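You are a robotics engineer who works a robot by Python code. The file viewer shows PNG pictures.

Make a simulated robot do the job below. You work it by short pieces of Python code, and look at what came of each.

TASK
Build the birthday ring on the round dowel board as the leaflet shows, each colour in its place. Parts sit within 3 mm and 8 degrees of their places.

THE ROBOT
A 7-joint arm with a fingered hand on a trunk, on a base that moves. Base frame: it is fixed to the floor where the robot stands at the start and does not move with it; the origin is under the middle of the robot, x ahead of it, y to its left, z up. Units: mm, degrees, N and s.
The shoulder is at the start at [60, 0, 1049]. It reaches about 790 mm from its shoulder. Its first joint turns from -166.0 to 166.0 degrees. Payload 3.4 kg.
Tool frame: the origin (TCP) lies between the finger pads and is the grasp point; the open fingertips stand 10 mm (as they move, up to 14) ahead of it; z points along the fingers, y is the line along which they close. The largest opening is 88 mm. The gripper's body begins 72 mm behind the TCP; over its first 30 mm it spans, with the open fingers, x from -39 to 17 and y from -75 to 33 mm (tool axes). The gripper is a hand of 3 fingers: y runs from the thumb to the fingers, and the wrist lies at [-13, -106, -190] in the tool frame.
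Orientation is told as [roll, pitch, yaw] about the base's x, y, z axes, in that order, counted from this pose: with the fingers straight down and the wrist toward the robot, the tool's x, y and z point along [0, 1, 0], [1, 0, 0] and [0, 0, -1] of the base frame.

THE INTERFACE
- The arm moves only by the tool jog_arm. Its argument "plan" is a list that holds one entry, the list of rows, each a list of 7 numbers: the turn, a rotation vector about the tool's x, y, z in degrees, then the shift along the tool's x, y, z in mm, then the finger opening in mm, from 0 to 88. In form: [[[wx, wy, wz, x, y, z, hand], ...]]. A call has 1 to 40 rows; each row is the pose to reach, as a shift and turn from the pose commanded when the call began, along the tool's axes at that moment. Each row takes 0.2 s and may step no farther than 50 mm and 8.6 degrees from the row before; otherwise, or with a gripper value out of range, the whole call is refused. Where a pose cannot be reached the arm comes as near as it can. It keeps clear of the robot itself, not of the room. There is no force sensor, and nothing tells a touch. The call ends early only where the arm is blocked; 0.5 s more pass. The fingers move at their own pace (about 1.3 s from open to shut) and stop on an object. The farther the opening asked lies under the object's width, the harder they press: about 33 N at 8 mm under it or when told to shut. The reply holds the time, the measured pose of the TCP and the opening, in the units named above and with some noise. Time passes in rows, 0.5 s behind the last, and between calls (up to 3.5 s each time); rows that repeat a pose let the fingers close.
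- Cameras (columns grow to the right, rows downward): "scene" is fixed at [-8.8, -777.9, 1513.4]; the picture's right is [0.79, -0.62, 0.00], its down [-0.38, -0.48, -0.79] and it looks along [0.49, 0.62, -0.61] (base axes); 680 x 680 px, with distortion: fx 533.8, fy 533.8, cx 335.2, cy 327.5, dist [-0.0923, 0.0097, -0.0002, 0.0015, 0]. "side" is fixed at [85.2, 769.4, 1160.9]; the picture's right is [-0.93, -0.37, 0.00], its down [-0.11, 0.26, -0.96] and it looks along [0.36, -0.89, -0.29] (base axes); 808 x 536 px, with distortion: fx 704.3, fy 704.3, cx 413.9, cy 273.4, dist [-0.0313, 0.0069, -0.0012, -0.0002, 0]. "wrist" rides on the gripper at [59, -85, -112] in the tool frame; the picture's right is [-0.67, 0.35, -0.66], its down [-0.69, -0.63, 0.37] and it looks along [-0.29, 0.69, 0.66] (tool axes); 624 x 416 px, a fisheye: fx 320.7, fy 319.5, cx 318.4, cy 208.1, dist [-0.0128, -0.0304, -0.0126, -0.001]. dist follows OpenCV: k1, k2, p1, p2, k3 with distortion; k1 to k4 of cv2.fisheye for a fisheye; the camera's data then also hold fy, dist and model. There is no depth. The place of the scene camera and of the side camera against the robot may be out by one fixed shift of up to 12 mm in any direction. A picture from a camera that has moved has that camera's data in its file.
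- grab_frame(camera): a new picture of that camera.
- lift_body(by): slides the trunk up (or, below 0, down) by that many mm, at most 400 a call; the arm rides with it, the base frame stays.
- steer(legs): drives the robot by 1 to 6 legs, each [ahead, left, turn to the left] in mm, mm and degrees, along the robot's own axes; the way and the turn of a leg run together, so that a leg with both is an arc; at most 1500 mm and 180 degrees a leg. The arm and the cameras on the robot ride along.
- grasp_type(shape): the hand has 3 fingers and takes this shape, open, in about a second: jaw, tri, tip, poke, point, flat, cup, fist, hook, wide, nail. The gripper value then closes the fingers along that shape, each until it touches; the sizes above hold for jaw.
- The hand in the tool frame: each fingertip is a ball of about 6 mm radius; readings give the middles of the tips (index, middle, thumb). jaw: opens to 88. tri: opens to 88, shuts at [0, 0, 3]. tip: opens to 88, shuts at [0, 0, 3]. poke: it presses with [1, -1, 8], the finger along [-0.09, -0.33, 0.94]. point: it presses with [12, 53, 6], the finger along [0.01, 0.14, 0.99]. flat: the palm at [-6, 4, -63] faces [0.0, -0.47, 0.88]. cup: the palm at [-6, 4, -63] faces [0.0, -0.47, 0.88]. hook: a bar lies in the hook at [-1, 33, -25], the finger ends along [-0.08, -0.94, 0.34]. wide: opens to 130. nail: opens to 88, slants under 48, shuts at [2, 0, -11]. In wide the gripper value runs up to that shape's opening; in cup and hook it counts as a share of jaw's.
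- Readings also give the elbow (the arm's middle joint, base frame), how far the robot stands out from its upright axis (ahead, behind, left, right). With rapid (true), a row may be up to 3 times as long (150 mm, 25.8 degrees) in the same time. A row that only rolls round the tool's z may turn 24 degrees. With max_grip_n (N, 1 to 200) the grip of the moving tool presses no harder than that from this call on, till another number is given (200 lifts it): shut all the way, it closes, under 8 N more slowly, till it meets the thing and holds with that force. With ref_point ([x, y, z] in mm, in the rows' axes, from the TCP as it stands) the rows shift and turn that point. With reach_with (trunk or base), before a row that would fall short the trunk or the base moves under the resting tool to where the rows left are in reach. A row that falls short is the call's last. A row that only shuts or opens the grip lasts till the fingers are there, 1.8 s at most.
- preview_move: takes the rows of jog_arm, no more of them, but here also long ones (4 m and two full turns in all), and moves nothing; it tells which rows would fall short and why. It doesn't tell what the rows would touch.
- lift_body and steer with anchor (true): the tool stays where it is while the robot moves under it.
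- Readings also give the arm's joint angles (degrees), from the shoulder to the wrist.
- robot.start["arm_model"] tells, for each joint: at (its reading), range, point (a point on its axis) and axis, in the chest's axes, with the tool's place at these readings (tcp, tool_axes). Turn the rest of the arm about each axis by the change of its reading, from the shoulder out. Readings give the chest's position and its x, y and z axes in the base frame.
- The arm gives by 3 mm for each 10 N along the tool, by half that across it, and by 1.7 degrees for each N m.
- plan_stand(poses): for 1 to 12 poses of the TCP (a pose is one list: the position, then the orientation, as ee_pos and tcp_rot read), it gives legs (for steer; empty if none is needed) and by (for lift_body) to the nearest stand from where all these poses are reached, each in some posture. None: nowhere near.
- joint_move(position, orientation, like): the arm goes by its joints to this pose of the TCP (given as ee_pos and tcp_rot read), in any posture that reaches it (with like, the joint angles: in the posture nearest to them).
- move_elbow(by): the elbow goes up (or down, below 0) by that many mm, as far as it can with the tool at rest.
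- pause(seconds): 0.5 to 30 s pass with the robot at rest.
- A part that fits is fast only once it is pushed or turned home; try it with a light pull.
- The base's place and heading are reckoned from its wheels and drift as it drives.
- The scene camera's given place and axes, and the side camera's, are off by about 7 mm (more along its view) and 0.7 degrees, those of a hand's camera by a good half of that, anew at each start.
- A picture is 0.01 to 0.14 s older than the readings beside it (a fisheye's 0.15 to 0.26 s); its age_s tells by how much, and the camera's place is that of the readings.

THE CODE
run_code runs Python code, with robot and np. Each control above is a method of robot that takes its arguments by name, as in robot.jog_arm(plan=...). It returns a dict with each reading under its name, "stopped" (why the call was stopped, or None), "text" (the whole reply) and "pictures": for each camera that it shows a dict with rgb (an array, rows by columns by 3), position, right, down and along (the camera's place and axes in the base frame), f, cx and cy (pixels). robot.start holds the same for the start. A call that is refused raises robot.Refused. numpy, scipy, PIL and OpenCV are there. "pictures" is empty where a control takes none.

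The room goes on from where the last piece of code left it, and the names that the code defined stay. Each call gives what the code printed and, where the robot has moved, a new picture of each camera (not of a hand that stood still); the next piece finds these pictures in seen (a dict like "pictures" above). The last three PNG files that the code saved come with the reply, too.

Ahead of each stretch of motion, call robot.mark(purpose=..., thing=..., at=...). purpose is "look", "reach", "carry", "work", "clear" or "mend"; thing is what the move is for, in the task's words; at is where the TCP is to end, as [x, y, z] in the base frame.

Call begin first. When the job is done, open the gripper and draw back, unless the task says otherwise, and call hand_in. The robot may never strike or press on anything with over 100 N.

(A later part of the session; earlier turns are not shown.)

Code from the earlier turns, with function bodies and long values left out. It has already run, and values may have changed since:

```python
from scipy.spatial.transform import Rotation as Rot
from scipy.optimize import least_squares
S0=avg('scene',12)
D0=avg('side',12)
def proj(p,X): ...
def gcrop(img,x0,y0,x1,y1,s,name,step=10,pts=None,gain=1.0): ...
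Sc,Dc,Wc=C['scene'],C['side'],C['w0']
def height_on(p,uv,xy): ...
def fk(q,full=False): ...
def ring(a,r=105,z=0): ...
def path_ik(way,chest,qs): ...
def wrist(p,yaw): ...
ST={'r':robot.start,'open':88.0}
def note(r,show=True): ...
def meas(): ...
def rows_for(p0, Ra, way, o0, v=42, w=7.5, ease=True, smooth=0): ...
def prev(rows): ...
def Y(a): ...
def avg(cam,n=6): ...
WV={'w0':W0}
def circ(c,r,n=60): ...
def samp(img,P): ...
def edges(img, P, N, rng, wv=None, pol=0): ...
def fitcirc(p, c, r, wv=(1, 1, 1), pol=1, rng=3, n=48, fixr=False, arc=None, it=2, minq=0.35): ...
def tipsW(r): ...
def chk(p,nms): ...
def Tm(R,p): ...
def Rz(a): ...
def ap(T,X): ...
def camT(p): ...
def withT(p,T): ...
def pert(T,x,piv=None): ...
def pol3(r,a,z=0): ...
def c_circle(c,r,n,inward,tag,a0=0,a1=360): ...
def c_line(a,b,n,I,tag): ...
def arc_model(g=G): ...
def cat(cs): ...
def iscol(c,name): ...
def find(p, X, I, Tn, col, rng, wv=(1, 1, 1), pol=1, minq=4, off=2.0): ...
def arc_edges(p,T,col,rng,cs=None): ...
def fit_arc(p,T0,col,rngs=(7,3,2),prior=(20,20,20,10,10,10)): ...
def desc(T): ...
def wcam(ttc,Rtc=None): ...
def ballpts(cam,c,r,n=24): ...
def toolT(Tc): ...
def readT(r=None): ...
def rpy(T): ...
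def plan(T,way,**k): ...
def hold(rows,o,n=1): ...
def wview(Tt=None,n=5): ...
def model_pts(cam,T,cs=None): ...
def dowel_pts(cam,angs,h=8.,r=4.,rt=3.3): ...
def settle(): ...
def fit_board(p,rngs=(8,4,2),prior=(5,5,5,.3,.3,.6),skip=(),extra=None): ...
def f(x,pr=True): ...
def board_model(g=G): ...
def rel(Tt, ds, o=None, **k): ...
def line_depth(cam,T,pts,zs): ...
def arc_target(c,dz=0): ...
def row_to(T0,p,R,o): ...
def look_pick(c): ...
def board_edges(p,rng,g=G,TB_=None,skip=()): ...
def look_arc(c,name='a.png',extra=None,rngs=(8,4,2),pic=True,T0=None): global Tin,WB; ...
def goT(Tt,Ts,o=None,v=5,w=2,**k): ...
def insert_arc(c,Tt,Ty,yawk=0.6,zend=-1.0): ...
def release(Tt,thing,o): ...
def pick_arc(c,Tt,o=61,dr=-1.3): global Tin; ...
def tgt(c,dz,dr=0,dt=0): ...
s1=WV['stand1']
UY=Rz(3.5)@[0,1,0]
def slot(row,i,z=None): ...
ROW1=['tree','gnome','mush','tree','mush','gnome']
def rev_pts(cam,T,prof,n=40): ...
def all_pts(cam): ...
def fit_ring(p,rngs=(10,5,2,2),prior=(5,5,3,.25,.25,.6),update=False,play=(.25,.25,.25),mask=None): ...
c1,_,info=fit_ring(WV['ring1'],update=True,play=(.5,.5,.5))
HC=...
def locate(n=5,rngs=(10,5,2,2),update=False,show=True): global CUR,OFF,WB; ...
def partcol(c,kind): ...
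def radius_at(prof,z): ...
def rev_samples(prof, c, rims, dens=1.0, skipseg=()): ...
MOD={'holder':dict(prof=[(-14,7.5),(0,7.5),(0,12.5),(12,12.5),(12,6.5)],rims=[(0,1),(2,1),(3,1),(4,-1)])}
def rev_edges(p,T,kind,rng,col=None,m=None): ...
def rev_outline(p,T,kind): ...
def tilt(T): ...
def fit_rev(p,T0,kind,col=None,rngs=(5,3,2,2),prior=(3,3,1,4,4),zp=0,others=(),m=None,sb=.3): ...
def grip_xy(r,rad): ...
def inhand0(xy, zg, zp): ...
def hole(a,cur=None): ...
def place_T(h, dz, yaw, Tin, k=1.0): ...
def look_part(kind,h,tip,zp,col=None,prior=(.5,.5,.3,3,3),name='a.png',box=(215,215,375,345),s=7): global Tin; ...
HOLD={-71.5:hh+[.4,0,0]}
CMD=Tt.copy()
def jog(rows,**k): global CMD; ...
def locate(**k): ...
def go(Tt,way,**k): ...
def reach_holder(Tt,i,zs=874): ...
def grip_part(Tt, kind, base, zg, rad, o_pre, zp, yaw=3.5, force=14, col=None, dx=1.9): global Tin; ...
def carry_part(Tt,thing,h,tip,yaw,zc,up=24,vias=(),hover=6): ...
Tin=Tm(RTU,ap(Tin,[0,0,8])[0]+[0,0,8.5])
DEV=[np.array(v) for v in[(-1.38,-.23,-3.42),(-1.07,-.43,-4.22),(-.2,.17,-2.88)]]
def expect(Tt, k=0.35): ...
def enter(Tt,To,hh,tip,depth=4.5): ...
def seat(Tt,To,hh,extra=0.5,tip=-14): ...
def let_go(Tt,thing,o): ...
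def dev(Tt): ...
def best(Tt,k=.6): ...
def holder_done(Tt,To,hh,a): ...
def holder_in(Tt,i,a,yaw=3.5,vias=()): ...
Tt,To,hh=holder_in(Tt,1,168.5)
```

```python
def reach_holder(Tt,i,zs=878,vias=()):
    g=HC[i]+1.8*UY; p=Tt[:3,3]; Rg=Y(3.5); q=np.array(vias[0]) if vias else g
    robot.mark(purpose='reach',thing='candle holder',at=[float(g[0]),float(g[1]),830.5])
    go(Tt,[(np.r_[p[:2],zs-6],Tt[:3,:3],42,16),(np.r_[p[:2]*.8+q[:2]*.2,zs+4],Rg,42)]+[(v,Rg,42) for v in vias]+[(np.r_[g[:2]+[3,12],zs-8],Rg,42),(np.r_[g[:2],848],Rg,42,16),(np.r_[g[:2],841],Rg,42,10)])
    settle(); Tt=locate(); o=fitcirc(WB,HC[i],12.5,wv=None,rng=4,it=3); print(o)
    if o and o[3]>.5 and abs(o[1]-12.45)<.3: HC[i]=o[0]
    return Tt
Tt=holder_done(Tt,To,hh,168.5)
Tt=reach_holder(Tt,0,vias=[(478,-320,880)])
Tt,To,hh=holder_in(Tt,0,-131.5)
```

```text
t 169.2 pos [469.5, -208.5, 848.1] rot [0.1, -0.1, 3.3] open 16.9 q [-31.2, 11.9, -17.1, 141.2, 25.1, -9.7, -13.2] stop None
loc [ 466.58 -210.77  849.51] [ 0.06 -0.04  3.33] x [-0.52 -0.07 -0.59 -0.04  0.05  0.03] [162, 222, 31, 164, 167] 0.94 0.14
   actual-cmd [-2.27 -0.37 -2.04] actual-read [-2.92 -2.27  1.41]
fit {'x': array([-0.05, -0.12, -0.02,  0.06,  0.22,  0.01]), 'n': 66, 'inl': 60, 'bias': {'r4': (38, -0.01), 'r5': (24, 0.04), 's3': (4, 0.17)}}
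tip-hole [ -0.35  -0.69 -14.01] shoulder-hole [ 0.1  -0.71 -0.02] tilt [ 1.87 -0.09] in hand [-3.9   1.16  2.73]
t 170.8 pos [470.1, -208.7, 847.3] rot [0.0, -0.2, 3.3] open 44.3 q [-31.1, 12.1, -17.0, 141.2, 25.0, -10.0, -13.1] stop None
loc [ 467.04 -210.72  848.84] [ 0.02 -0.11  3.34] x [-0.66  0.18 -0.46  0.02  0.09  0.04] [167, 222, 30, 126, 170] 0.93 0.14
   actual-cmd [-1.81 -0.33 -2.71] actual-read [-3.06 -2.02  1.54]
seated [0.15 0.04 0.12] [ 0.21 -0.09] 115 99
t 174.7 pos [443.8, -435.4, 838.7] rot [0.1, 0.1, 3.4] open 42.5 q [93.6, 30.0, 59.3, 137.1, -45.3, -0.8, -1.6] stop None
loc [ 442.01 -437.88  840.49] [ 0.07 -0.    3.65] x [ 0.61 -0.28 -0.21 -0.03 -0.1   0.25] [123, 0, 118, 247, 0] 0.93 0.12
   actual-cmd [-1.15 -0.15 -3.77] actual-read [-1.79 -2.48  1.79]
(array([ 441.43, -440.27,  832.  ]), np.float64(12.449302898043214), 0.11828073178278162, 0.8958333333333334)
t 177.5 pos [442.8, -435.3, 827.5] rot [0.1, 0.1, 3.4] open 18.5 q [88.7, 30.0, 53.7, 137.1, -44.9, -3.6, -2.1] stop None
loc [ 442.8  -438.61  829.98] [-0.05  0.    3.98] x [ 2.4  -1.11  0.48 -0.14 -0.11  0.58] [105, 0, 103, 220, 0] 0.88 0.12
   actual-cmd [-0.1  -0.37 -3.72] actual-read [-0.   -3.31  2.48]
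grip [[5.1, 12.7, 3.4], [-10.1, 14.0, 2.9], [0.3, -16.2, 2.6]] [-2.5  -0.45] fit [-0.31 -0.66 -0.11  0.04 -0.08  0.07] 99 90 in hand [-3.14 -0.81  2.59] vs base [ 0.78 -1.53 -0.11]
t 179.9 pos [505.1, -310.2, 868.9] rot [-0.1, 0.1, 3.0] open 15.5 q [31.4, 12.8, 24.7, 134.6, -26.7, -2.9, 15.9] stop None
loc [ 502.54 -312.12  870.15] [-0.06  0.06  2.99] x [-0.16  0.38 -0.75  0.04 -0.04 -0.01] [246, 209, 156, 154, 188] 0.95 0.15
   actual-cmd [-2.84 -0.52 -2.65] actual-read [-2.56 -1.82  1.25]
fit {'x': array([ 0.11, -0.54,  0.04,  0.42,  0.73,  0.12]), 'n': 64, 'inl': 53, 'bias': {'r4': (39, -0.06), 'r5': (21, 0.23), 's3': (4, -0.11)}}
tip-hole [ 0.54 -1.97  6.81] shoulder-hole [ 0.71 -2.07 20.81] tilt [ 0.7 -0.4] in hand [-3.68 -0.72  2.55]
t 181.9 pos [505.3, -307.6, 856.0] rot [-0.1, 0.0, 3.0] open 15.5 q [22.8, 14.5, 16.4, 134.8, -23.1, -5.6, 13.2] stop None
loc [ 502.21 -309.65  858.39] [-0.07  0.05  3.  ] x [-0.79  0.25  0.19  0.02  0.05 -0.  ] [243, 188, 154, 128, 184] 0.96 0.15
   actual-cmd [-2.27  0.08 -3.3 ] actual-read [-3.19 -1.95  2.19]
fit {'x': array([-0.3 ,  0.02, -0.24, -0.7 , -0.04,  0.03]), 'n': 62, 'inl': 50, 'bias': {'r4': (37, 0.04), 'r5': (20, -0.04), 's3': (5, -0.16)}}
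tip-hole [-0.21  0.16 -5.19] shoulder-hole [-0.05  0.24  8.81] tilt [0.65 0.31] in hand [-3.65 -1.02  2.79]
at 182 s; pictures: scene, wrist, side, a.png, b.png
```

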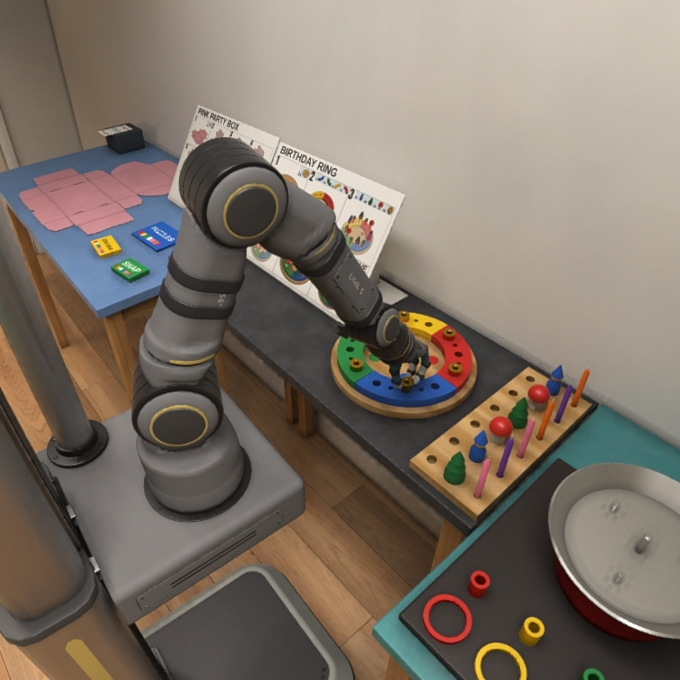

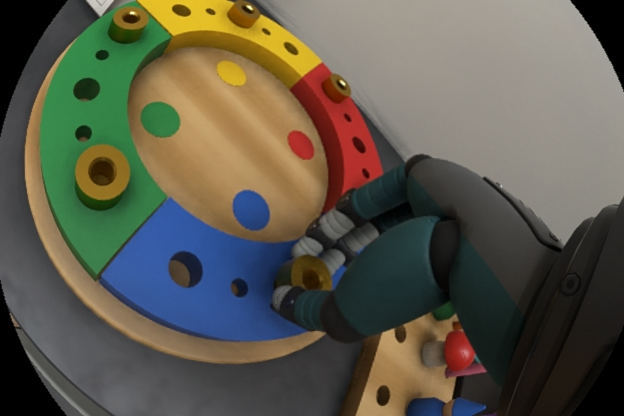

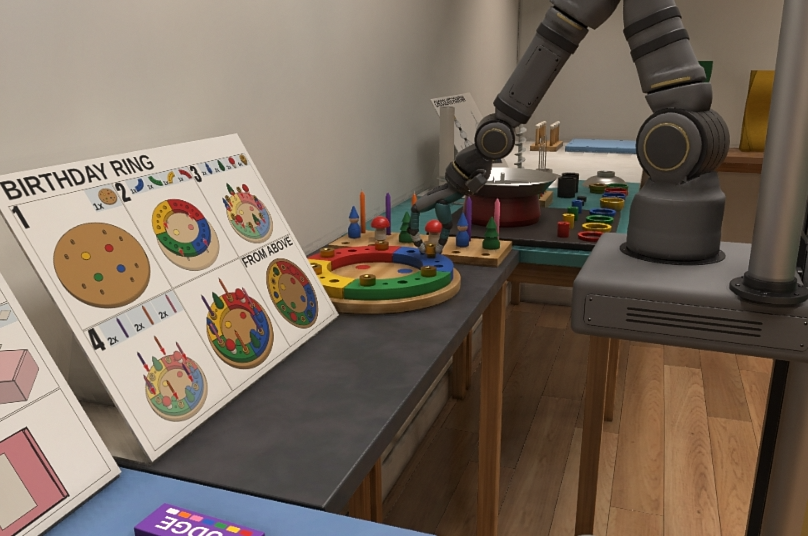

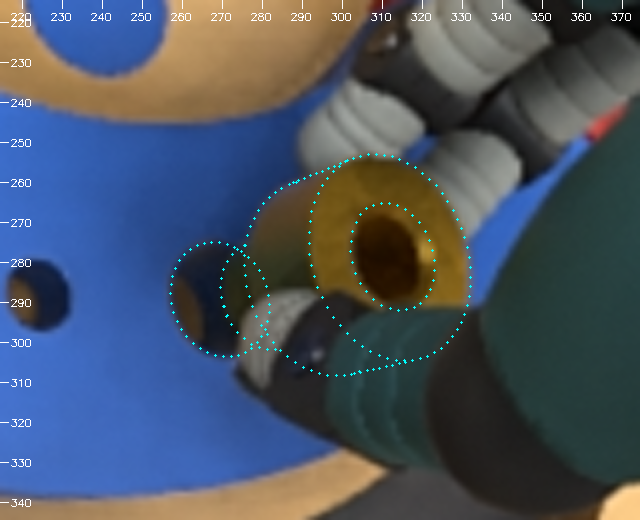

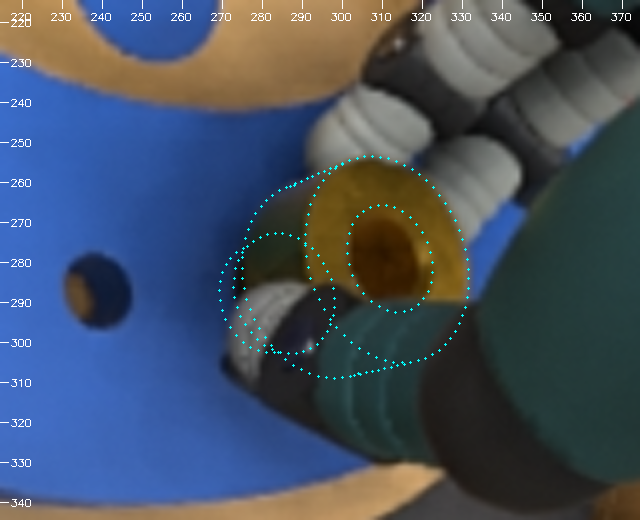

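```python
Tt=holder_done(Tt,To,hh,-131.5)
ZH=819.5
PEG=[(-14,6.3),(-12.8,7.3),(0,7.3)]
MOD['gnome']=dict(prof=PEG+[(0,12),(16,12),(28,7.5),(32,8.2),(37,9.6),(41.5,9.2),(41.5,10),(64.5,.8)],rims=[(0,1),(1,1),(3,1),(9,1)],skip=(5,6,7))
MOD['tree']=dict(prof=PEG+[(0,16),(10,16),(24.5,10),(24.5,13.3),(41.5,6.8),(41.5,9.6),(61.5,.8)],rims=[(0,1),(1,1),(3,1),(6,1),(8,1)])
MOD['mush']=dict(prof=PEG+[(0,11),(14,11),(26,8),(26,18),(30,18),(39,13.5),(44.5,8),(47,2)],rims=[(0,1),(1,1),(3,1),(6,1),(7,1),(8,1)],skip=(9,))
FC={i:slot(1,i,ZH) for i in range(6)}
def outl(cam,i):
    return rev_outline(cam,Tm(np.eye(3),FC[i]),ROW1[i])
for i in range(4):
    T,info=fit_rev(s1,Tm(np.eye(3),FC[i]),ROW1[i],prior=(1.5,1.5,.3,2,2),rngs=(3,2,2),others=[(WV['stand2'],.4)]); print(i,ROW1[i],info)
gcrop(s1['rgb'],70,0,350,110,6,'a.png',gain=1.4,pts=np.vstack([outl(s1,i) for i in range(4)]))
D7=avg('side',12)
gcrop(D0['rgb'],340,200,510,255,11,'b.png',gain=1.3,step=0,pts=np.vstack([outl(Dc,i)[::2] for i in range(6)]))
gcrop(c1['rgb'],370,305,460,416,9,'c.png',gain=1.5,pts=np.vstack([outl(c1,i) for i in(3,4)]))
print('flange',height_on(Dc,(446,253),(345,40))-849.7,'camera',height_on(Dc,(451,256),(338,75))-849.7)
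```

```text
t 183.5 pos [506.2, -306.9, 848.1] rot [-0.1, 0.0, 3.0] open 15.4 q [19.5, 16.3, 13.0, 134.4, -21.3, -7.2, 11.5] stop None
loc [ 503.49 -309.59  849.86] [-0.03  0.06  3.  ] x [-0.31 -0.49 -0.24  0.07  0.07  0.  ] [240, 160, 154, 120, 178] 0.96 0.13
   actual-cmd [-1.07  0.3  -2.49] actual-read [-2.71 -2.69  1.76]
fit {'x': array([-0.06, -0.36,  0.16,  0.04,  0.06,  0.02]), 'n': 59, 'inl': 52, 'bias': {'r4': (37, -0.03), 'r5': (19, -0.02), 's3': (3, -0.02)}}
tip-hole [  0.25   0.14 -13.56] shoulder-hole [0.42 0.19 0.44] tilt [0.73 0.22] in hand [-4.   -1.1   2.63]
t 185.9 pos [506.1, -306.8, 848.1] rot [-0.1, 0.0, 3.0] open 36.3 q [19.2, 16.3, 12.7, 134.4, -21.1, -7.3, 11.4] stop None
loc [ 502.93 -309.7   848.78] [-0.04  0.09  3.01] x [-0.77 -0.7  -1.32  0.06  0.09  0.01] [239, 157, 153, 126, 179] 0.95 0.13
   actual-cmd [-1.62  0.2  -3.57] actual-read [-3.17 -2.9   0.68]
seated [0.54 0.42 0.48] [ 1.06 -0.04] 72 67
0 tree {'x': array([-1.31, -1.02,  0.11, -2.13,  2.65, -0.22]), 'n': 165, 'inl': 103, 'bias': {'r3': (25, -0.3), 'r6': (40, -0.18), 'r8': (29, 0.5), 's3': (8, 0.0), 's4': (9, 0.31), 's6': (22, -0.23), 's8': (32, 0.04)}}
1 gnome {'x': array([-0.62, -0.77,  0.4 , -2.14,  1.18, -0.66]), 'n': 127, 'inl': 114, 'bias': {'r3': (24, -0.32), 'r9': (30, 0.06), 's3': (19, 0.01), 's4': (18, 0.45), 's9': (36, 0.34)}}
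2 mush {'x': array([-0.94,  1.54,  0.39,  2.65,  0.47, -0.37]), 'n': 167, 'inl': 92, 'bias': {'r6': (46, -0.04), 'r7': (52, 0.19), 'r8': (45, -0.27), 's4': (2, 0.04), 's6': (6, 0.36), 's7': (14, 1.08), 's8': (2, 1.54)}}
3 tree {'x': array([-1.1 , -0.47,  0.13, -1.2 ,  0.36, -0.2 ]), 'n': 102, 'inl': 82, 'bias': {'r3': (34, -0.24), 'r6': (40, 0.27), 's3': (8, -0.04), 's4': (8, 0.18), 's6': (12, 0.5)}}
flange 101.38793402916394 camera 107.6350461470646
at 186 s; pictures: scene, wrist, side, a.png, b.png, c.png
```

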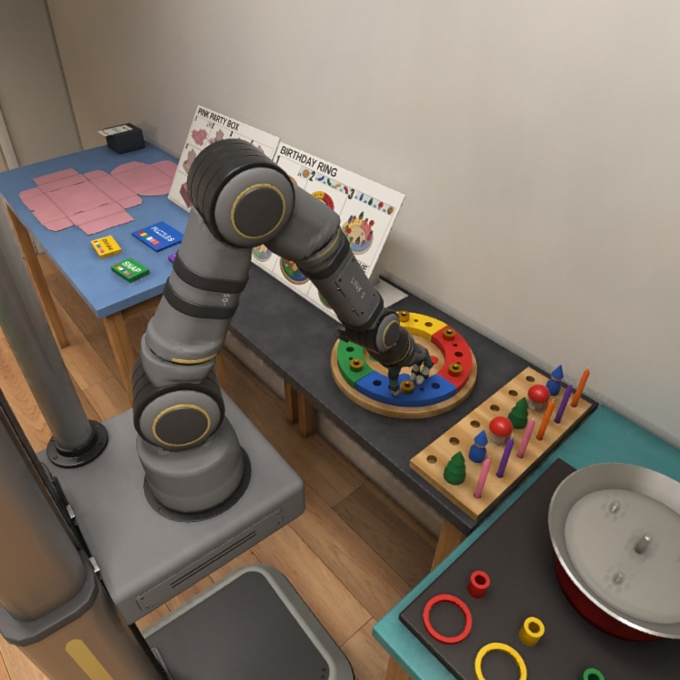

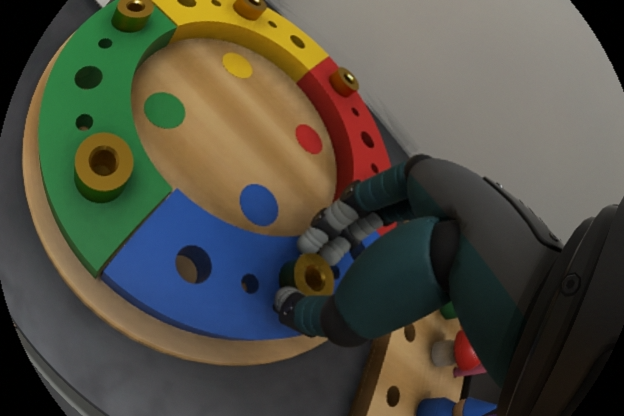

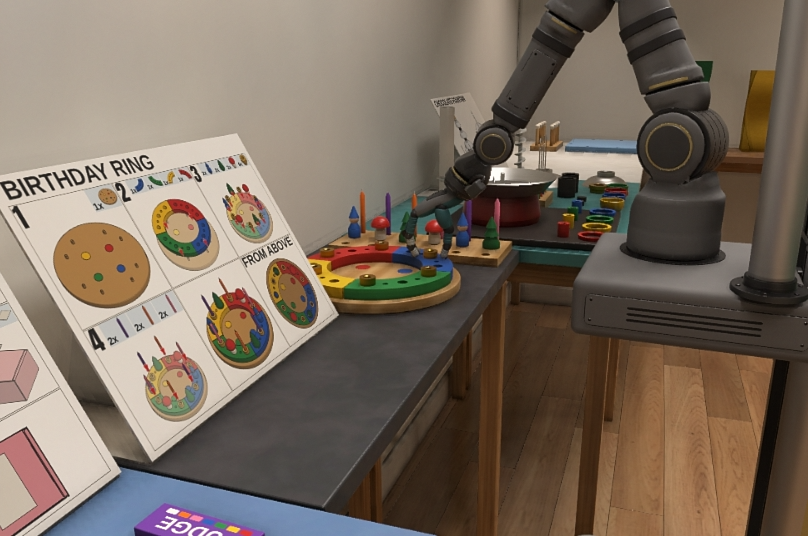

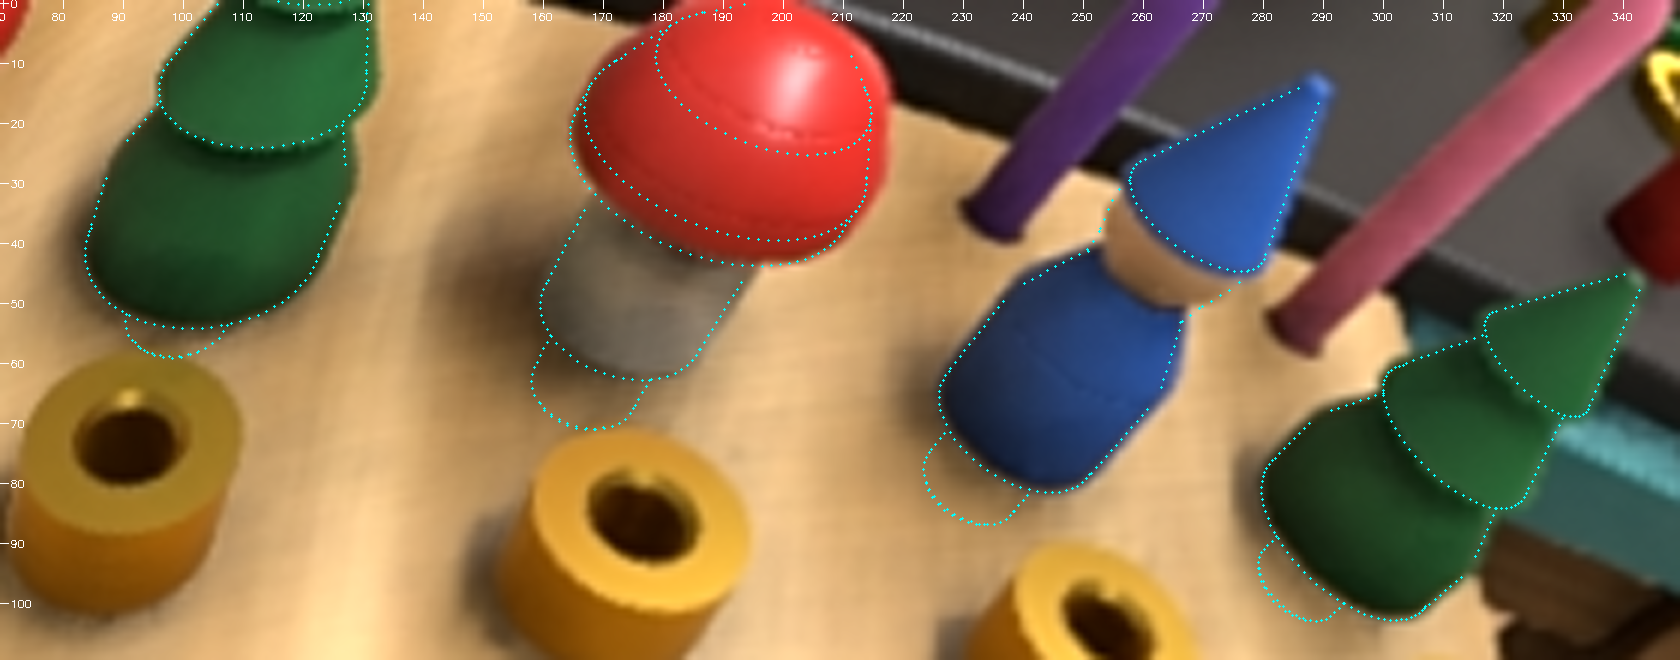

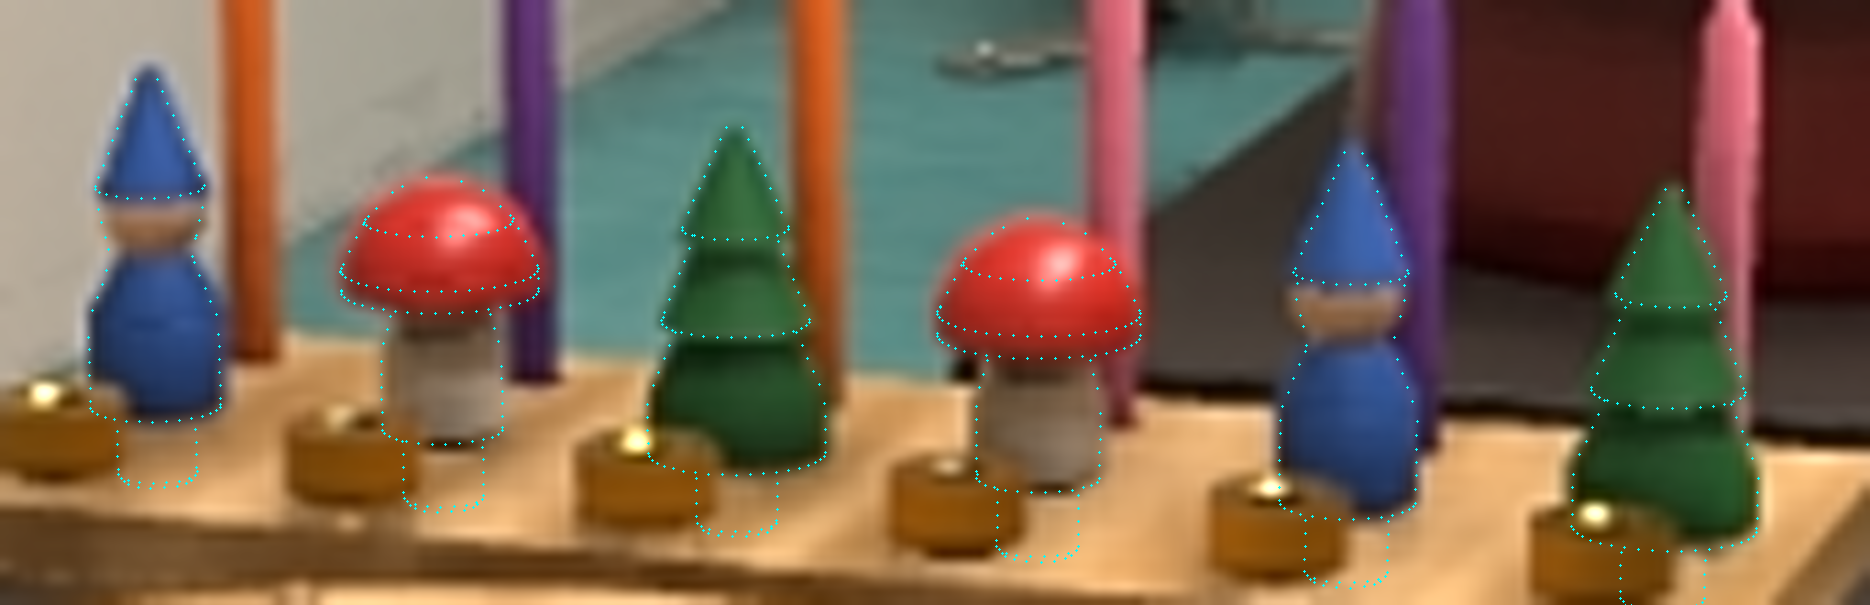

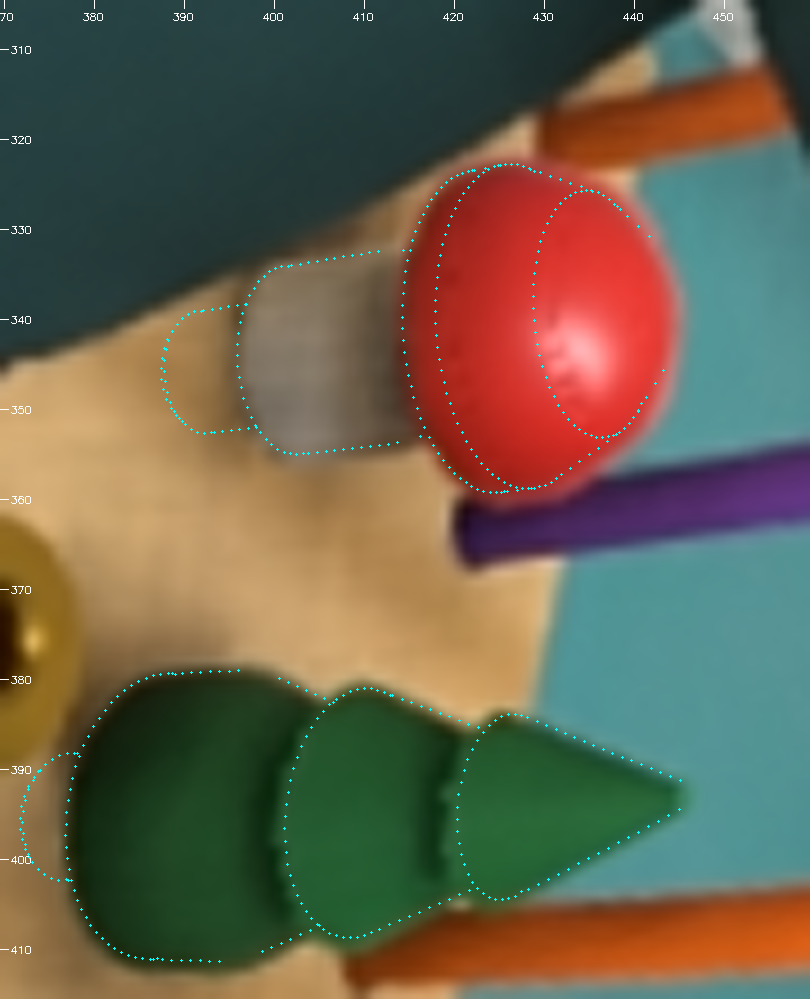

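```python
Dn=withT(D0,camT(Dc)); Sn=withT(S0,camT(Sc))
SH={'tree':(lambda a:PEG+[(0,a[0]),(a[1],a[0]),(a[2],a[3]),(a[2],a[4]),(a[5],a[6]),(a[5],a[7]),(a[8],a[9])],[16,11,24.5,10.5,13.5,41.5,6.8,9.6,61.5,.9]),
'gnome':(lambda a:PEG+[(0,a[0]),(a[1],a[0]),(a[2],a[3]),(a[2]+3,8.2),(37,9.6),(a[4],9.0),(a[4],a[5]),(a[6],a[7])],[12,16,28,8,41.5,10,65,1]),
'mush':(lambda a:PEG+[(0,a[0]),(14,a[0]),(a[1],8),(a[1],a[2]),(a[3],a[2]),(a[4],a[5]),(a[6],a[7]),(a[8],2)],[11,26.5,18.5,30,40,14,45.5,8,48])}
MOD['mush']['rims']=[(0,1),(1,1),(3,1),(6,1)]; MOD['mush']['skip']=()
VIEWS={0:[s1,WV['stand2'],Sn,Dn],1:[s1,WV['stand2'],Sn,Dn],2:[s1,Sn,Dn],3:[s1,c1,Sn,Dn],4:[c1,Sn,Dn],5:[Sn,Dn]}
def raw_samples(prof,c,rims,skip,keep=None):
    X=[];tag=[]; rc=np.hypot(c[0],c[1]); ac=np.degrees(np.arctan2(c[1],c[0])); I=[];Tn=[]
    for i,sgn in rims:
        z,r=prof[i]; U=pol3(1,np.linspace(0,360,48,endpoint=False)); X.append(U*r+[0,0,z]); I.append(-U); Tn.append(np.cross([0,0,1],U))
    for i,((z0,r0),(z1,r1)) in enumerate(zip(prof[:-1],prof[1:])):
        if i not in keep: continue
        k=(r1-r0)/(z1-z0); cs=np.clip((r0+k*(c[2]-z0))/rc,-1,1); t=np.linspace(.1,.9,8)
        for s in(1,-1):
            U=pol3(1,np.array([ac+s*np.degrees(np.arccos(cs))]))[0]; d=U*k+[0,0,1]
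            X.append(np.outer(r0+(r1-r0)*t,U)+np.outer(z0+(z1-z0)*t,[0,0,1])); I.append(np.tile(-U,(8,1))); Tn.append(np.tile(d/np.linalg.norm(d),(8,1)))
    return np.vstack(X),np.vstack(I),np.vstack(Tn)
FT={}
for kind,keep in(('tree',(3,4,6,8)),('gnome',(3,4,9)),('mush',(6,7,8))):
    fn,a0=SH[kind]; a0=np.array(a0,float); ids=[i for i in range(6) if ROW1[i]==kind]; na=len(a0); x=np.r_[a0,np.zeros(8)]
    rims=[r for r in MOD[kind]['rims'] if r[0]>2]
    pose=lambda x,j:pert(Tm(np.eye(3),FC[ids[j]]),np.r_[x[na+4*j:na+4*j+2],0,x[na+4*j+2:na+4*j+4],0])
    for it in range(3):
        D=[]; prof=fn(x[:na])
        for j,i in enumerate(ids):
            T=pose(x,j)
            for q in VIEWS[i]:
                c=ap(np.linalg.inv(T),q['position'])[0]; X,I,Tn=raw_samples(prof,c,rims,(),keep)
                d=c-X; d/=np.linalg.norm(d,axis=1)[:,None]; Q=X[:,None,:]+np.arange(.5,70,.7)[None,:,None]*d[:,None,:]
                vis=~(np.hypot(Q[...,0],Q[...,1])<radius_at(prof,Q[...,2])-.12).any(1)
                fish=q['model']=='fisheye'
                E,N,ok=find(q,ap(T,X),I@T[:3,:3].T,Tn@T[:3,:3].T,'any',3 if fish and it==0 else 1.8,None,0,minq=2)
                ok&=vis&partcol(samp(q['rgb'],(E+1.5*N)[:,None,:])[:,0],kind); D.append((j,q,c,E,N,ok,.4 if fish else .7))
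        def f(x):
            r=np.concatenate([((proj(q,ap(pose(x,j),raw_samples(fn(x[:na]),c,rims,(),keep)[0][ok]))-E[ok])*N[ok]).sum(1)/sg for j,q,c,E,N,ok,sg in D if ok.any()])
            return np.r_[np.sign(r)*np.sqrt(np.log1p(r*r))*.6,(x[:na]-a0)/1.5,x[na:]/np.tile([.8,.8,1.5,1.5],2)]
        x=least_squares(f,x).x
    print(kind,x[:na],x[na:]); MOD[kind]['prof']=[(float(z),float(r)) for z,r in fn(x[:na])]
    for j,i in enumerate(ids): FT[i]=pose(x,j)
gcrop(s1['rgb'],70,0,350,110,6,'a.png',gain=1.4,pts=np.vstack([rev_outline(s1,FT[i],ROW1[i]) for i in range(4)]))
gcrop(c1['rgb'],370,305,460,416,9,'c.png',gain=1.5,pts=np.vstack([rev_outline(c1,FT[i],ROW1[i]) for i in(3,4)]))
```

```text
tree [16.19 11.06 24.94 10.27 14.29 40.84  6.47 10.37 61.47  0.83] [-0.1   0.44  0.06  0.62 -0.84 -0.41 -0.79  0.33]
gnome [12.55 18.58 27.96  7.92 41.05 10.77 65.17  1.44] [-0.09 -0.05 -0.6   0.06 -0.7   0.42 -0.19 -0.53]
mush [11.   27.23 18.76 32.52 40.36 14.65 45.34  7.88 48.  ] [-0.31 -0.18 -0.14 -0.01 -0.93  0.   -0.69 -0.45]
at 186 s; pictures: a.png, c.png
```

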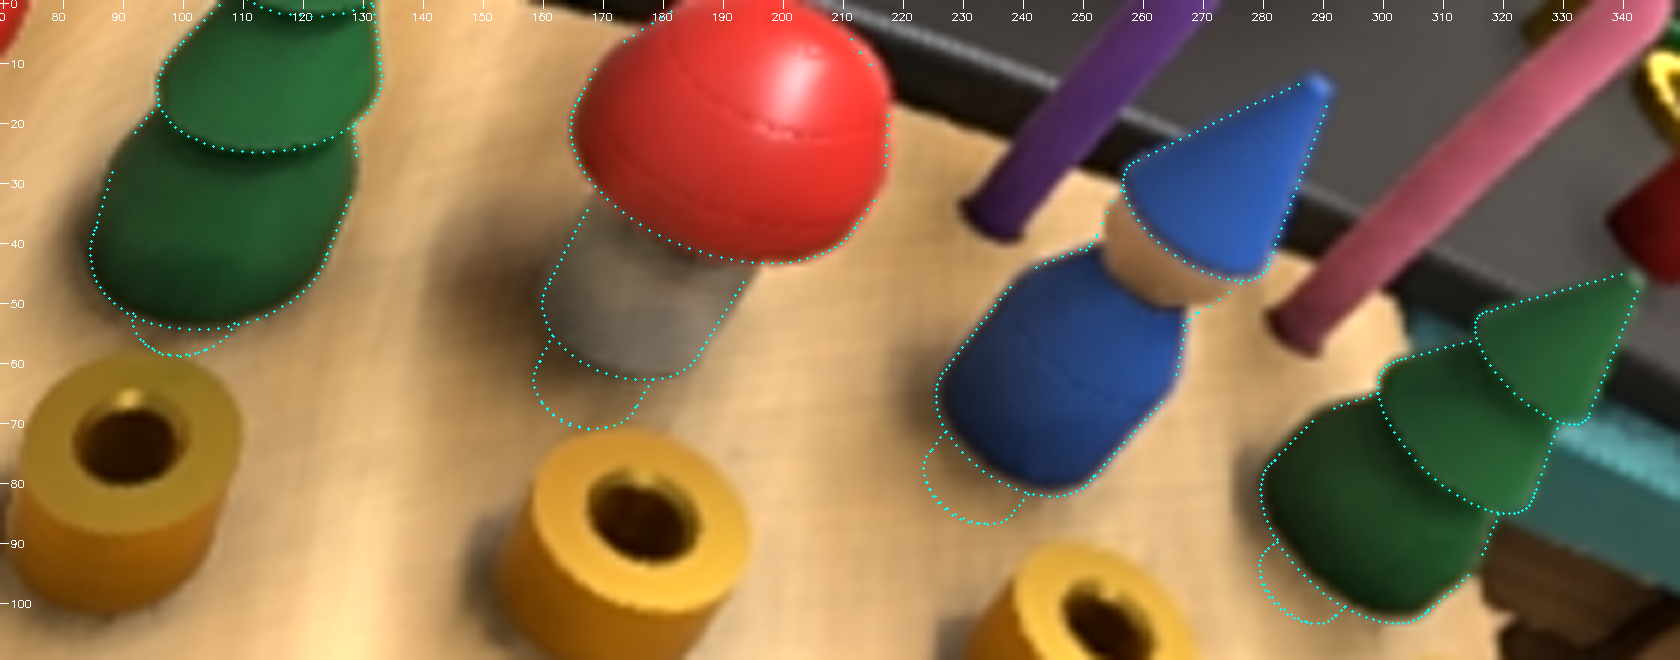

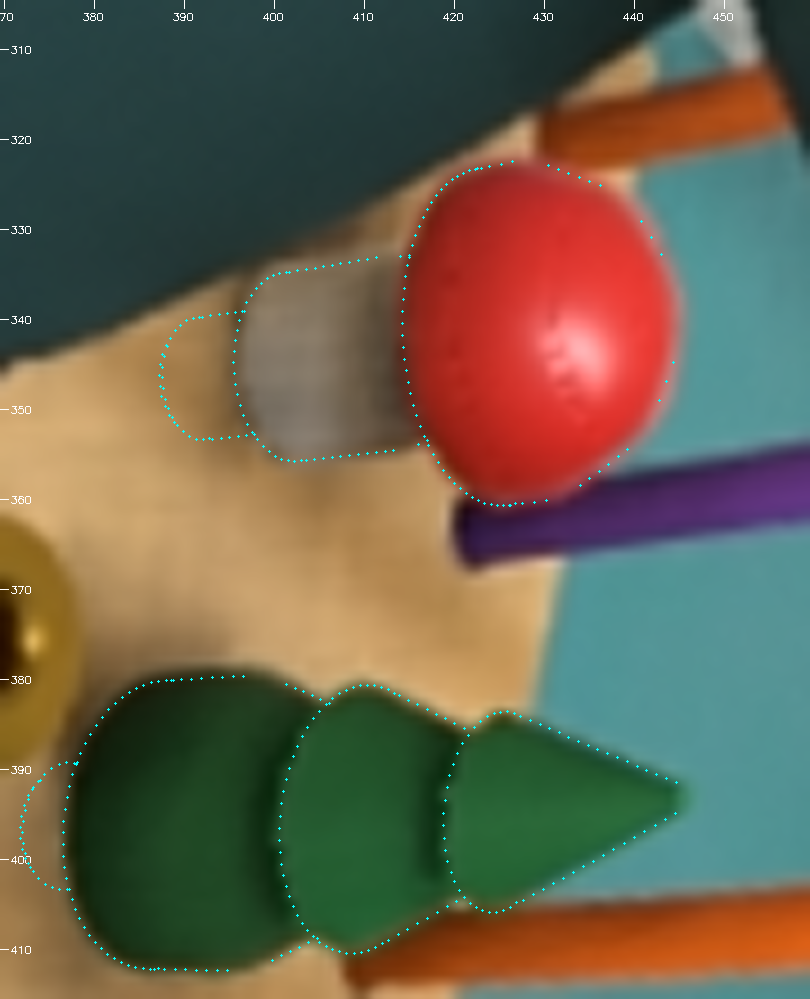

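```python
MOD['candle']=dict(prof=[(0,4.2),(1,5),(96,5),(102,2),(102,.7),(108,.7)],rims=[(0,1),(1,1)])
OBST={('F',i):(ROW1[i],FT[i][:3,3]) for i in range(6)}
OBST.update({('C',i):('candle',slot(2,i,805.)) for i in range(6)})
OBST.update({('H',a):('holder',HOLD[a]) for a in HOLD})
def hand_spheres(o):
    h=max(o,0)/2+6; S=[]
    def chain(L):
        for a,b in zip(L[:-1],L[1:]):
            for t in np.linspace(0,1,4): S.append(np.array(a)*(1-t)+np.array(b)*t)
    for x0,x1 in((5,11),(-9,-15)):
        chain([(x0,h,3,6.5),(x0,h+max(2,7-.13*h),-10,8),(x0*.6+x1*.4,max(.42*h+25,h+3),-31,8.5),(x1,25,-65,9)])
    chain([(0,-h,2.5,7),(0,-h-max(0,7-.18*h),-13,8),(0,-.4*h-22,-42,9),(0,-.2*h-20,-58,14),(0,-20,-75,12)])
    for x in(-8,4): chain([(x,20,-78,15),(x-2,-20,-95,17),(x-6,-45,-112,20)])
    for a in np.linspace(0,360,16,endpoint=False): S.append(np.array([-13+33*np.cos(np.radians(a)),-60+26*np.sin(np.radians(a)),-130-20*np.sin(np.radians(a)),10]))
    S.append(np.array([59,-88,-122,24])); return np.array(S)
def prof_dist(prof,rho,z):
    P=np.array([(prof[0][0],0)]+list(prof)+[(prof[-1][0],0)]); d=np.full(len(z),1e9)
    for a,b in zip(P[:-1],P[1:]):
        v=b-a; t=np.clip(((z-a[0])*v[0]+(rho-a[1])*v[1])/max(v@v,1e-9),0,1); d=np.minimum(d,np.hypot(z-a[0]-t*v[0],rho-a[1]-t*v[1]))
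    return np.where(rho<radius_at(prof,z),-d,d)
def clearance(T0,rows,skip=(),held=None,o_held=None):
    worst={}; R=np.array([[0,0,0,0,0,0,rows[0][6]]]+rows)
    for a,b in zip(R[:-1],R[1:]):
        for t in np.linspace(0,1,6)[1:]:
            q=a*(1-t)+b*t; T=T0@Tm(Rot.from_rotvec(q[:3],degrees=True).as_matrix(),q[3:6]); S=hand_spheres(q[6] if o_held is None else o_held)
            if held:
                pr=MOD[held]['prof']; zz=np.linspace(pr[0][0]+4,pr[-1][0]-4,14); S=np.vstack([S,np.c_[ap(Tin,np.c_[0*zz,0*zz,zz]),np.minimum(radius_at(pr,zz),np.maximum(zz-pr[0][0]+2,5))]])
            X=ap(T,S[:,:3])
            for k,(kind,b0) in OBST.items():
                if k in skip: continue
                d=(prof_dist(MOD[kind]['prof'],np.hypot(*(X-b0)[:,:2].T),X[:,2]-b0[2])-S[:,3]).min(); worst[k]=min(worst.get(k,1e9),d)
            # the leaflet's face and the wall
            n=np.array([-.866,-.052,.498]); dl=np.maximum((X-[557.4,-78.7,806.3])@n,(-78.7+.061*(X[:,0]-557)-X[:,1]))
            worst['leaflet']=min(worst.get('leaflet',1e9),(dl-S[:,3]).min()); worst['wall']=min(worst.get('wall',1e9),(790-.061*(X[:,1]+480)-X[:,0]-S[:,3]).min())
    return sorted([(round(float(v),1),k) for k,v in worst.items()],key=lambda a:a[0])[:3]
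def go(Tt,way,skip=(),held=None,o_held=None,margin=5,**k):
    rows=plan(Tt,way); t=prev(rows); c=clearance(Tt,rows,skip,held,o_held); print('   clear',c,len(rows))
    if 'every row is in reach' not in t: raise RuntimeError(t)
    if c[0][0]<margin: raise RuntimeError('too near')
    return jog(rows,**k)
GR={'mush':dict(o=50,zg=33,hover=66,rad=18.7,zp=30),'gnome':dict(o=38,zg=14,hover=34,rad=12.5,zp=11),'tree':dict(o=46,zg=11.3,hover=31,rad=16.2,zp=8.5)}
NAME={'mush':'mushroom','gnome':'gnome','tree':'tree'}
def rev_edges(p,T,kind,rng,col=None,m=None):
    m=m or MOD[kind]; c=ap(np.linalg.inv(T),p['position'])[0]; X,I,Tn,tag=rev_samples(m['prof'],c,m['rims'],skipseg=m.get('skip',()))
    E,N,ok=find(p,ap(T,X),I@T[:3,:3].T,Tn@T[:3,:3].T,'any',rng,None,0,minq=2.0)
    cc=samp(p['rgb'],(E+2*N)[:,None,:])[:,0]; good=partcol(cc,col or kind)
    if kind=='mush':
        c_=cc+1; stem=(c_[:,1]>.6*c_[:,0])&(c_[:,1]<1.2*c_[:,0])&(c_[:,2]>.5*c_[:,0])&(c_[:,2]<1.3*c_[:,0]); good=np.where(X[:,2]<26,stem,good)
    ok&=good
    return X[ok],E[ok],N[ok],tag[ok]
def reach_fig(Tt,i,up,zs,vias=()):
    kind=ROW1[i]; gr=GR[kind]; b=FT[i][:3,3]; g=b+1.9*UY; p=Tt[:3,3]; Rg=Y(3.5); o=gr['o']; o0=ST['open']; q=np.array(vias[0]) if vias else g
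    robot.mark(purpose='reach',thing=NAME[kind],at=[float(g[0]),float(g[1]),ZH+gr['zg']])
    zt=ZH+MOD[kind]['prof'][-1][0]; zh=ZH+gr['hover']
    go(Tt,[(p+[0,0,up],Tt[:3,:3],o0,16),(np.r_[p[:2]*.85+q[:2]*.15,max(zs,p[2]+up+4)],Rg,o0)]+[(v,Rg,o) for v in vias]+[(np.r_[g[:2]+[0,26],max(zs-4,zh+10)],Rg,o),(np.r_[g[:2],zh+8],Rg,o,18),(np.r_[g[:2],zh],Rg,o,10)],margin=3)
    settle(); Tt=locate(); dev(Tt)
    T,info=fit_rev(WB,FT[i],kind,prior=(1.5,1.5,.2,1,1),rngs=(4,2,2)); print(info); FT[i]=T
    gcrop(WB['rgb'],215,195,415,365,5,'a.png',gain=1.5,pts=rev_outline(WB,T,kind))
    return Tt
Tt=reach_fig(Tt,2,24,892)
```

```text
clear [(7.4, ('H', -131.5)), (15.1, ('F', 1)), (17.3, ('F', 3))] 9
t 188.3 pos [558.4, -474.7, 884.6] rot [-0.2, 0.0, 3.5] open 50.3 q [79.3, 43.3, 59.3, 107.7, -41.5, 19.5, -5.1] stop None
loc [ 556.8  -478.25  885.62] [0.02 0.04 3.62] x [ 0.9  -1.55 -1.08  0.32  0.06  0.12] [134, 0, 161, 113, 0] 0.96 0.11
   actual-cmd [-2.3  -1.68 -3.25] actual-read [-1.5  -3.75  0.92]
{'x': array([-0.58,  0.27, -0.01,  1.09,  1.19, -0.01]), 'n': 98, 'inl': 75, 'bias': {'r1': (15, -0.08), 'r3': (26, 0.25), 'r6': (41, -0.12), 's6': (4, -0.06), 's7': (12, 0.35)}}
at 189 s; pictures: scene, wrist, side, a.png
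```

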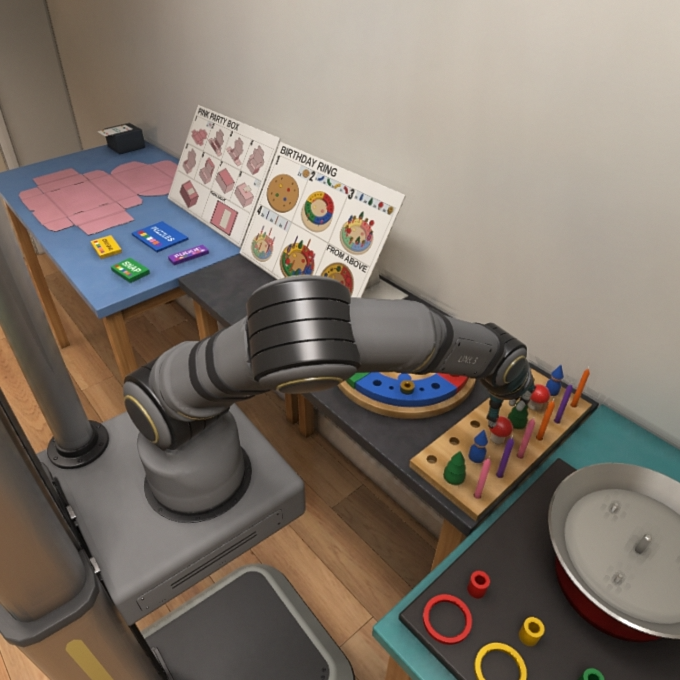

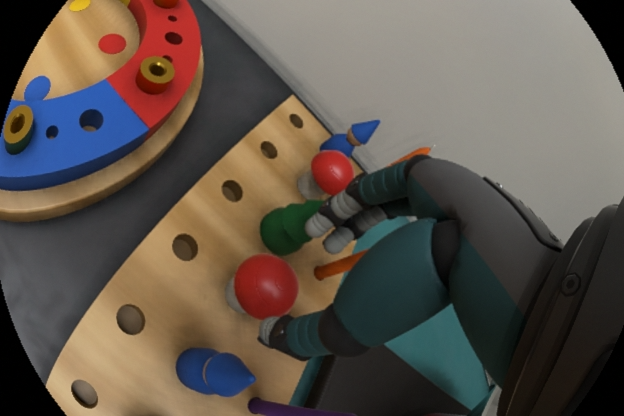

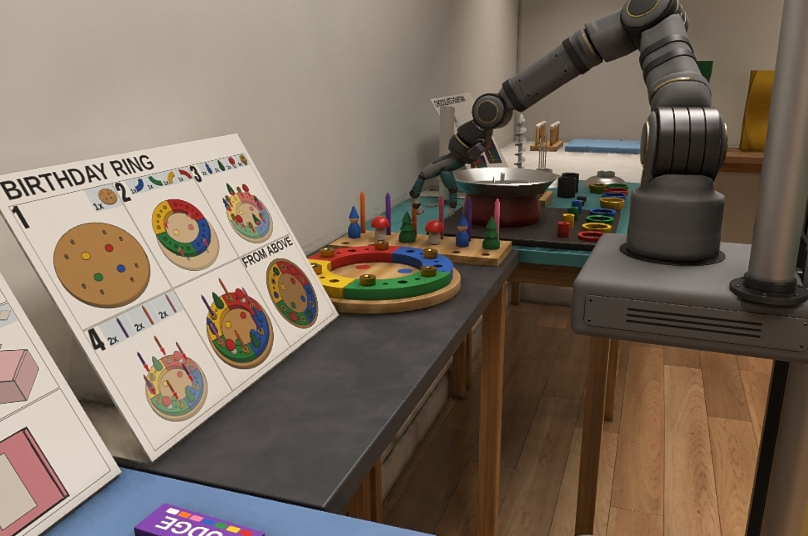

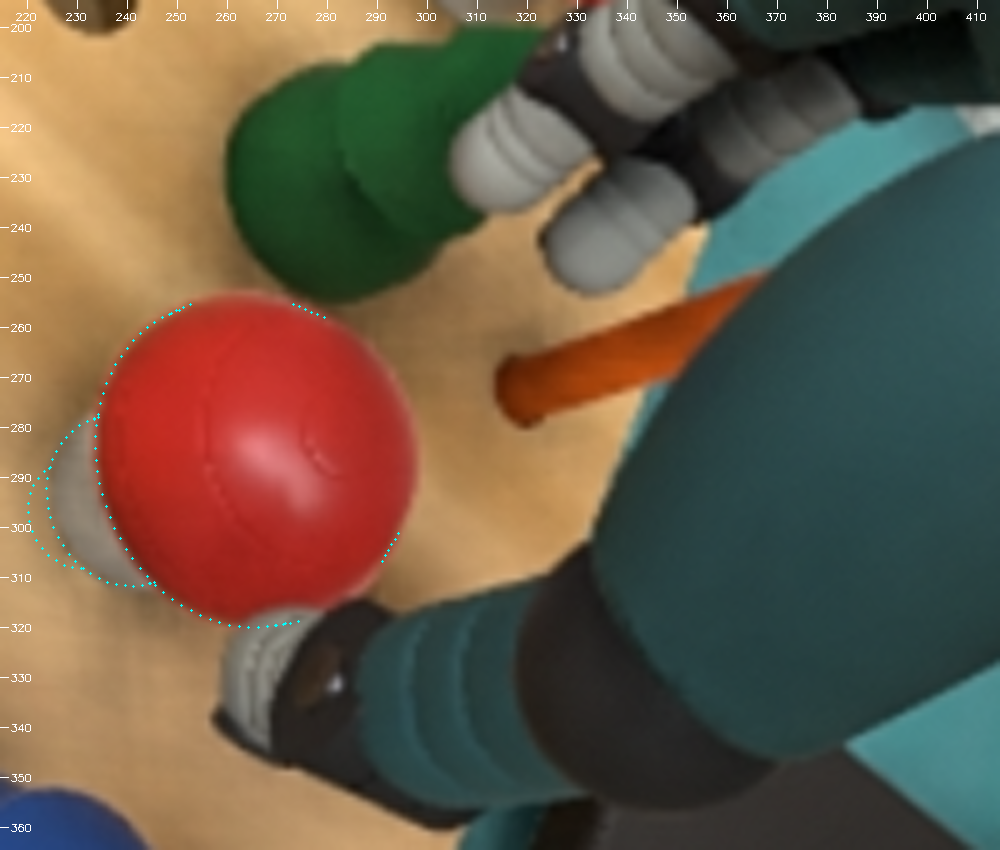

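```python
_rs0=rev_samples
def rev_samples(prof,c,rims,dens=1.0,skipseg=()):
    X,I,Tn,tag=_rs0(prof,c,[(i,1 if s==2 else s) for i,s in rims],dens,skipseg)
    sil=np.isin(tag,['r%d'%i for i,s in rims if s==2])
    d=X-c; d/=np.linalg.norm(d,axis=1)[:,None]; Q=X[:,None,:]+np.arange(.5,70,.7)[None,:,None]*d[:,None,:]
    hit=(np.hypot(Q[...,0],Q[...,1])<radius_at(prof,Q[...,2])-.1).any(1); k=~(sil&hit)
    return X[k],I[k],Tn[k],tag[k]
MOD['mush']['rims']=[(0,1),(1,1),(3,1),(4,2),(6,1),(7,2),(8,2),(9,2)]
MOD['gnome']['rims']=[(0,1),(1,1),(3,1),(4,2),(9,1),(10,2)]
MOD['tree']['rims']=[(0,1),(1,1),(3,1),(4,2),(6,1),(8,1),(9,2)]
FLOOR=[818.]
_re0=rev_edges
def rev_edges(p,T,kind,rng,col=None,m=None):
    X,E,N,tag=_re0(p,T,kind,rng,col,m); k=ap(T,X)[:,2]>FLOOR[0]-.5 if len(X) else np.zeros(0,bool)
    return X[k],E[k],N[k],tag[k]
def grip_fig(Tt,i):
    global Tin
    kind=ROW1[i]; gr=GR[kind]; FLOOR[0]=818
    b=ap(FT[i],[0,0,gr['zp']])[0]; Rg=Y(3.5); g=np.r_[b[:2]+2.2*UY[:2],ZH+gr['zg']]; T0=best(Tt,.5)
    rows=plan(T0,[(g+[0,0,12],Rg,gr['o']-2,11),(g,Rg,gr['o']-3,7)]); c=clearance(T0,rows,skip=[('F',i)]); print('   clear',c); assert c[0][0]>3
    r=jog(hold(rows,0),max_grip_n=12); Tt=locate(); dev(Tt)
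    xy=grip_xy(r,gr['rad']); Tin=inhand0(xy,Tt[2,3]-ZH-gr['zp'],gr['zp'])
    To,info=fit_rev(WB,Tt@Tin,kind,zp=gr['zp'],prior=(1,1,.4,2,2)); Tin=np.linalg.inv(Tt)@To
    print('grip',r['fingertips'],xy,info,'in hand',ap(Tin,[0,0,gr['zp']])[0],'vs base',To[:3,3]-FT[i][:3,3],'tilt',tilt(To))
    gcrop(WB['rgb'],235,195,435,355,5,'a.png',gain=1.5,pts=rev_outline(WB,To,kind))
    return Tt
T,info=fit_rev(WB,FT[2],'mush',prior=(1.5,1.5,.2,1,1),rngs=(4,2,2)); print(info); FT[2]=T
Tt=grip_fig(Tt,2)
```

```text
{'x': array([-0.22,  0.11, -0.02,  0.15,  0.33,  0.07]), 'n': 127, 'inl': 98, 'bias': {'r3': (27, 0.14), 'r6': (42, -0.07), 'r7': (15, -0.31), 'r8': (26, -0.14), 's3': (1, 1.42), 's6': (4, 0.02), 's7': (12, 0.46)}}
   clear [(6.6, ('F', 3)), (7.7, ('F', 1)), (27.5, ('C', 3))]
t 191.6 pos [560.1, -473.1, 849.6] rot [-0.3, 0.0, 3.5] open 30.2 q [73.8, 45.1, 52.3, 107.8, -44.0, 14.1, -3.0] stop None
loc [ 558.53 -475.79  851.57] [ 0.   -0.08  3.58] x [ 0.83 -0.49 -0.03  0.31 -0.06  0.08] [108, 0, 106, 105, 0] 0.96 0.12
   actual-cmd [-1.16 -0.3  -4.18] actual-read [-1.57 -2.69  1.97]
grip [[6.0, 18.3, 3.4], [-8.8, 21.3, 3.1], [0.0, -22.0, 1.7]] [-1.4  -0.44] {'x': array([-1.44, -1.8 , -0.15,  1.07, -1.42,  0.14]), 'n': 100, 'inl': 69, 'bias': {'r3': (26, 0.06), 'r6': (27, -0.09), 'r7': (12, -0.29), 'r8': (16, 0.08), 's3': (9, 0.84), 's6': (4, 0.4), 's7': (6, -0.15)}} in hand [-3.11 -2.    2.22] vs base [ 0.57 -0.4  -0.11] tilt [-1.5  -1.08]
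at 192 s; pictures: scene, wrist, side, a.png
```

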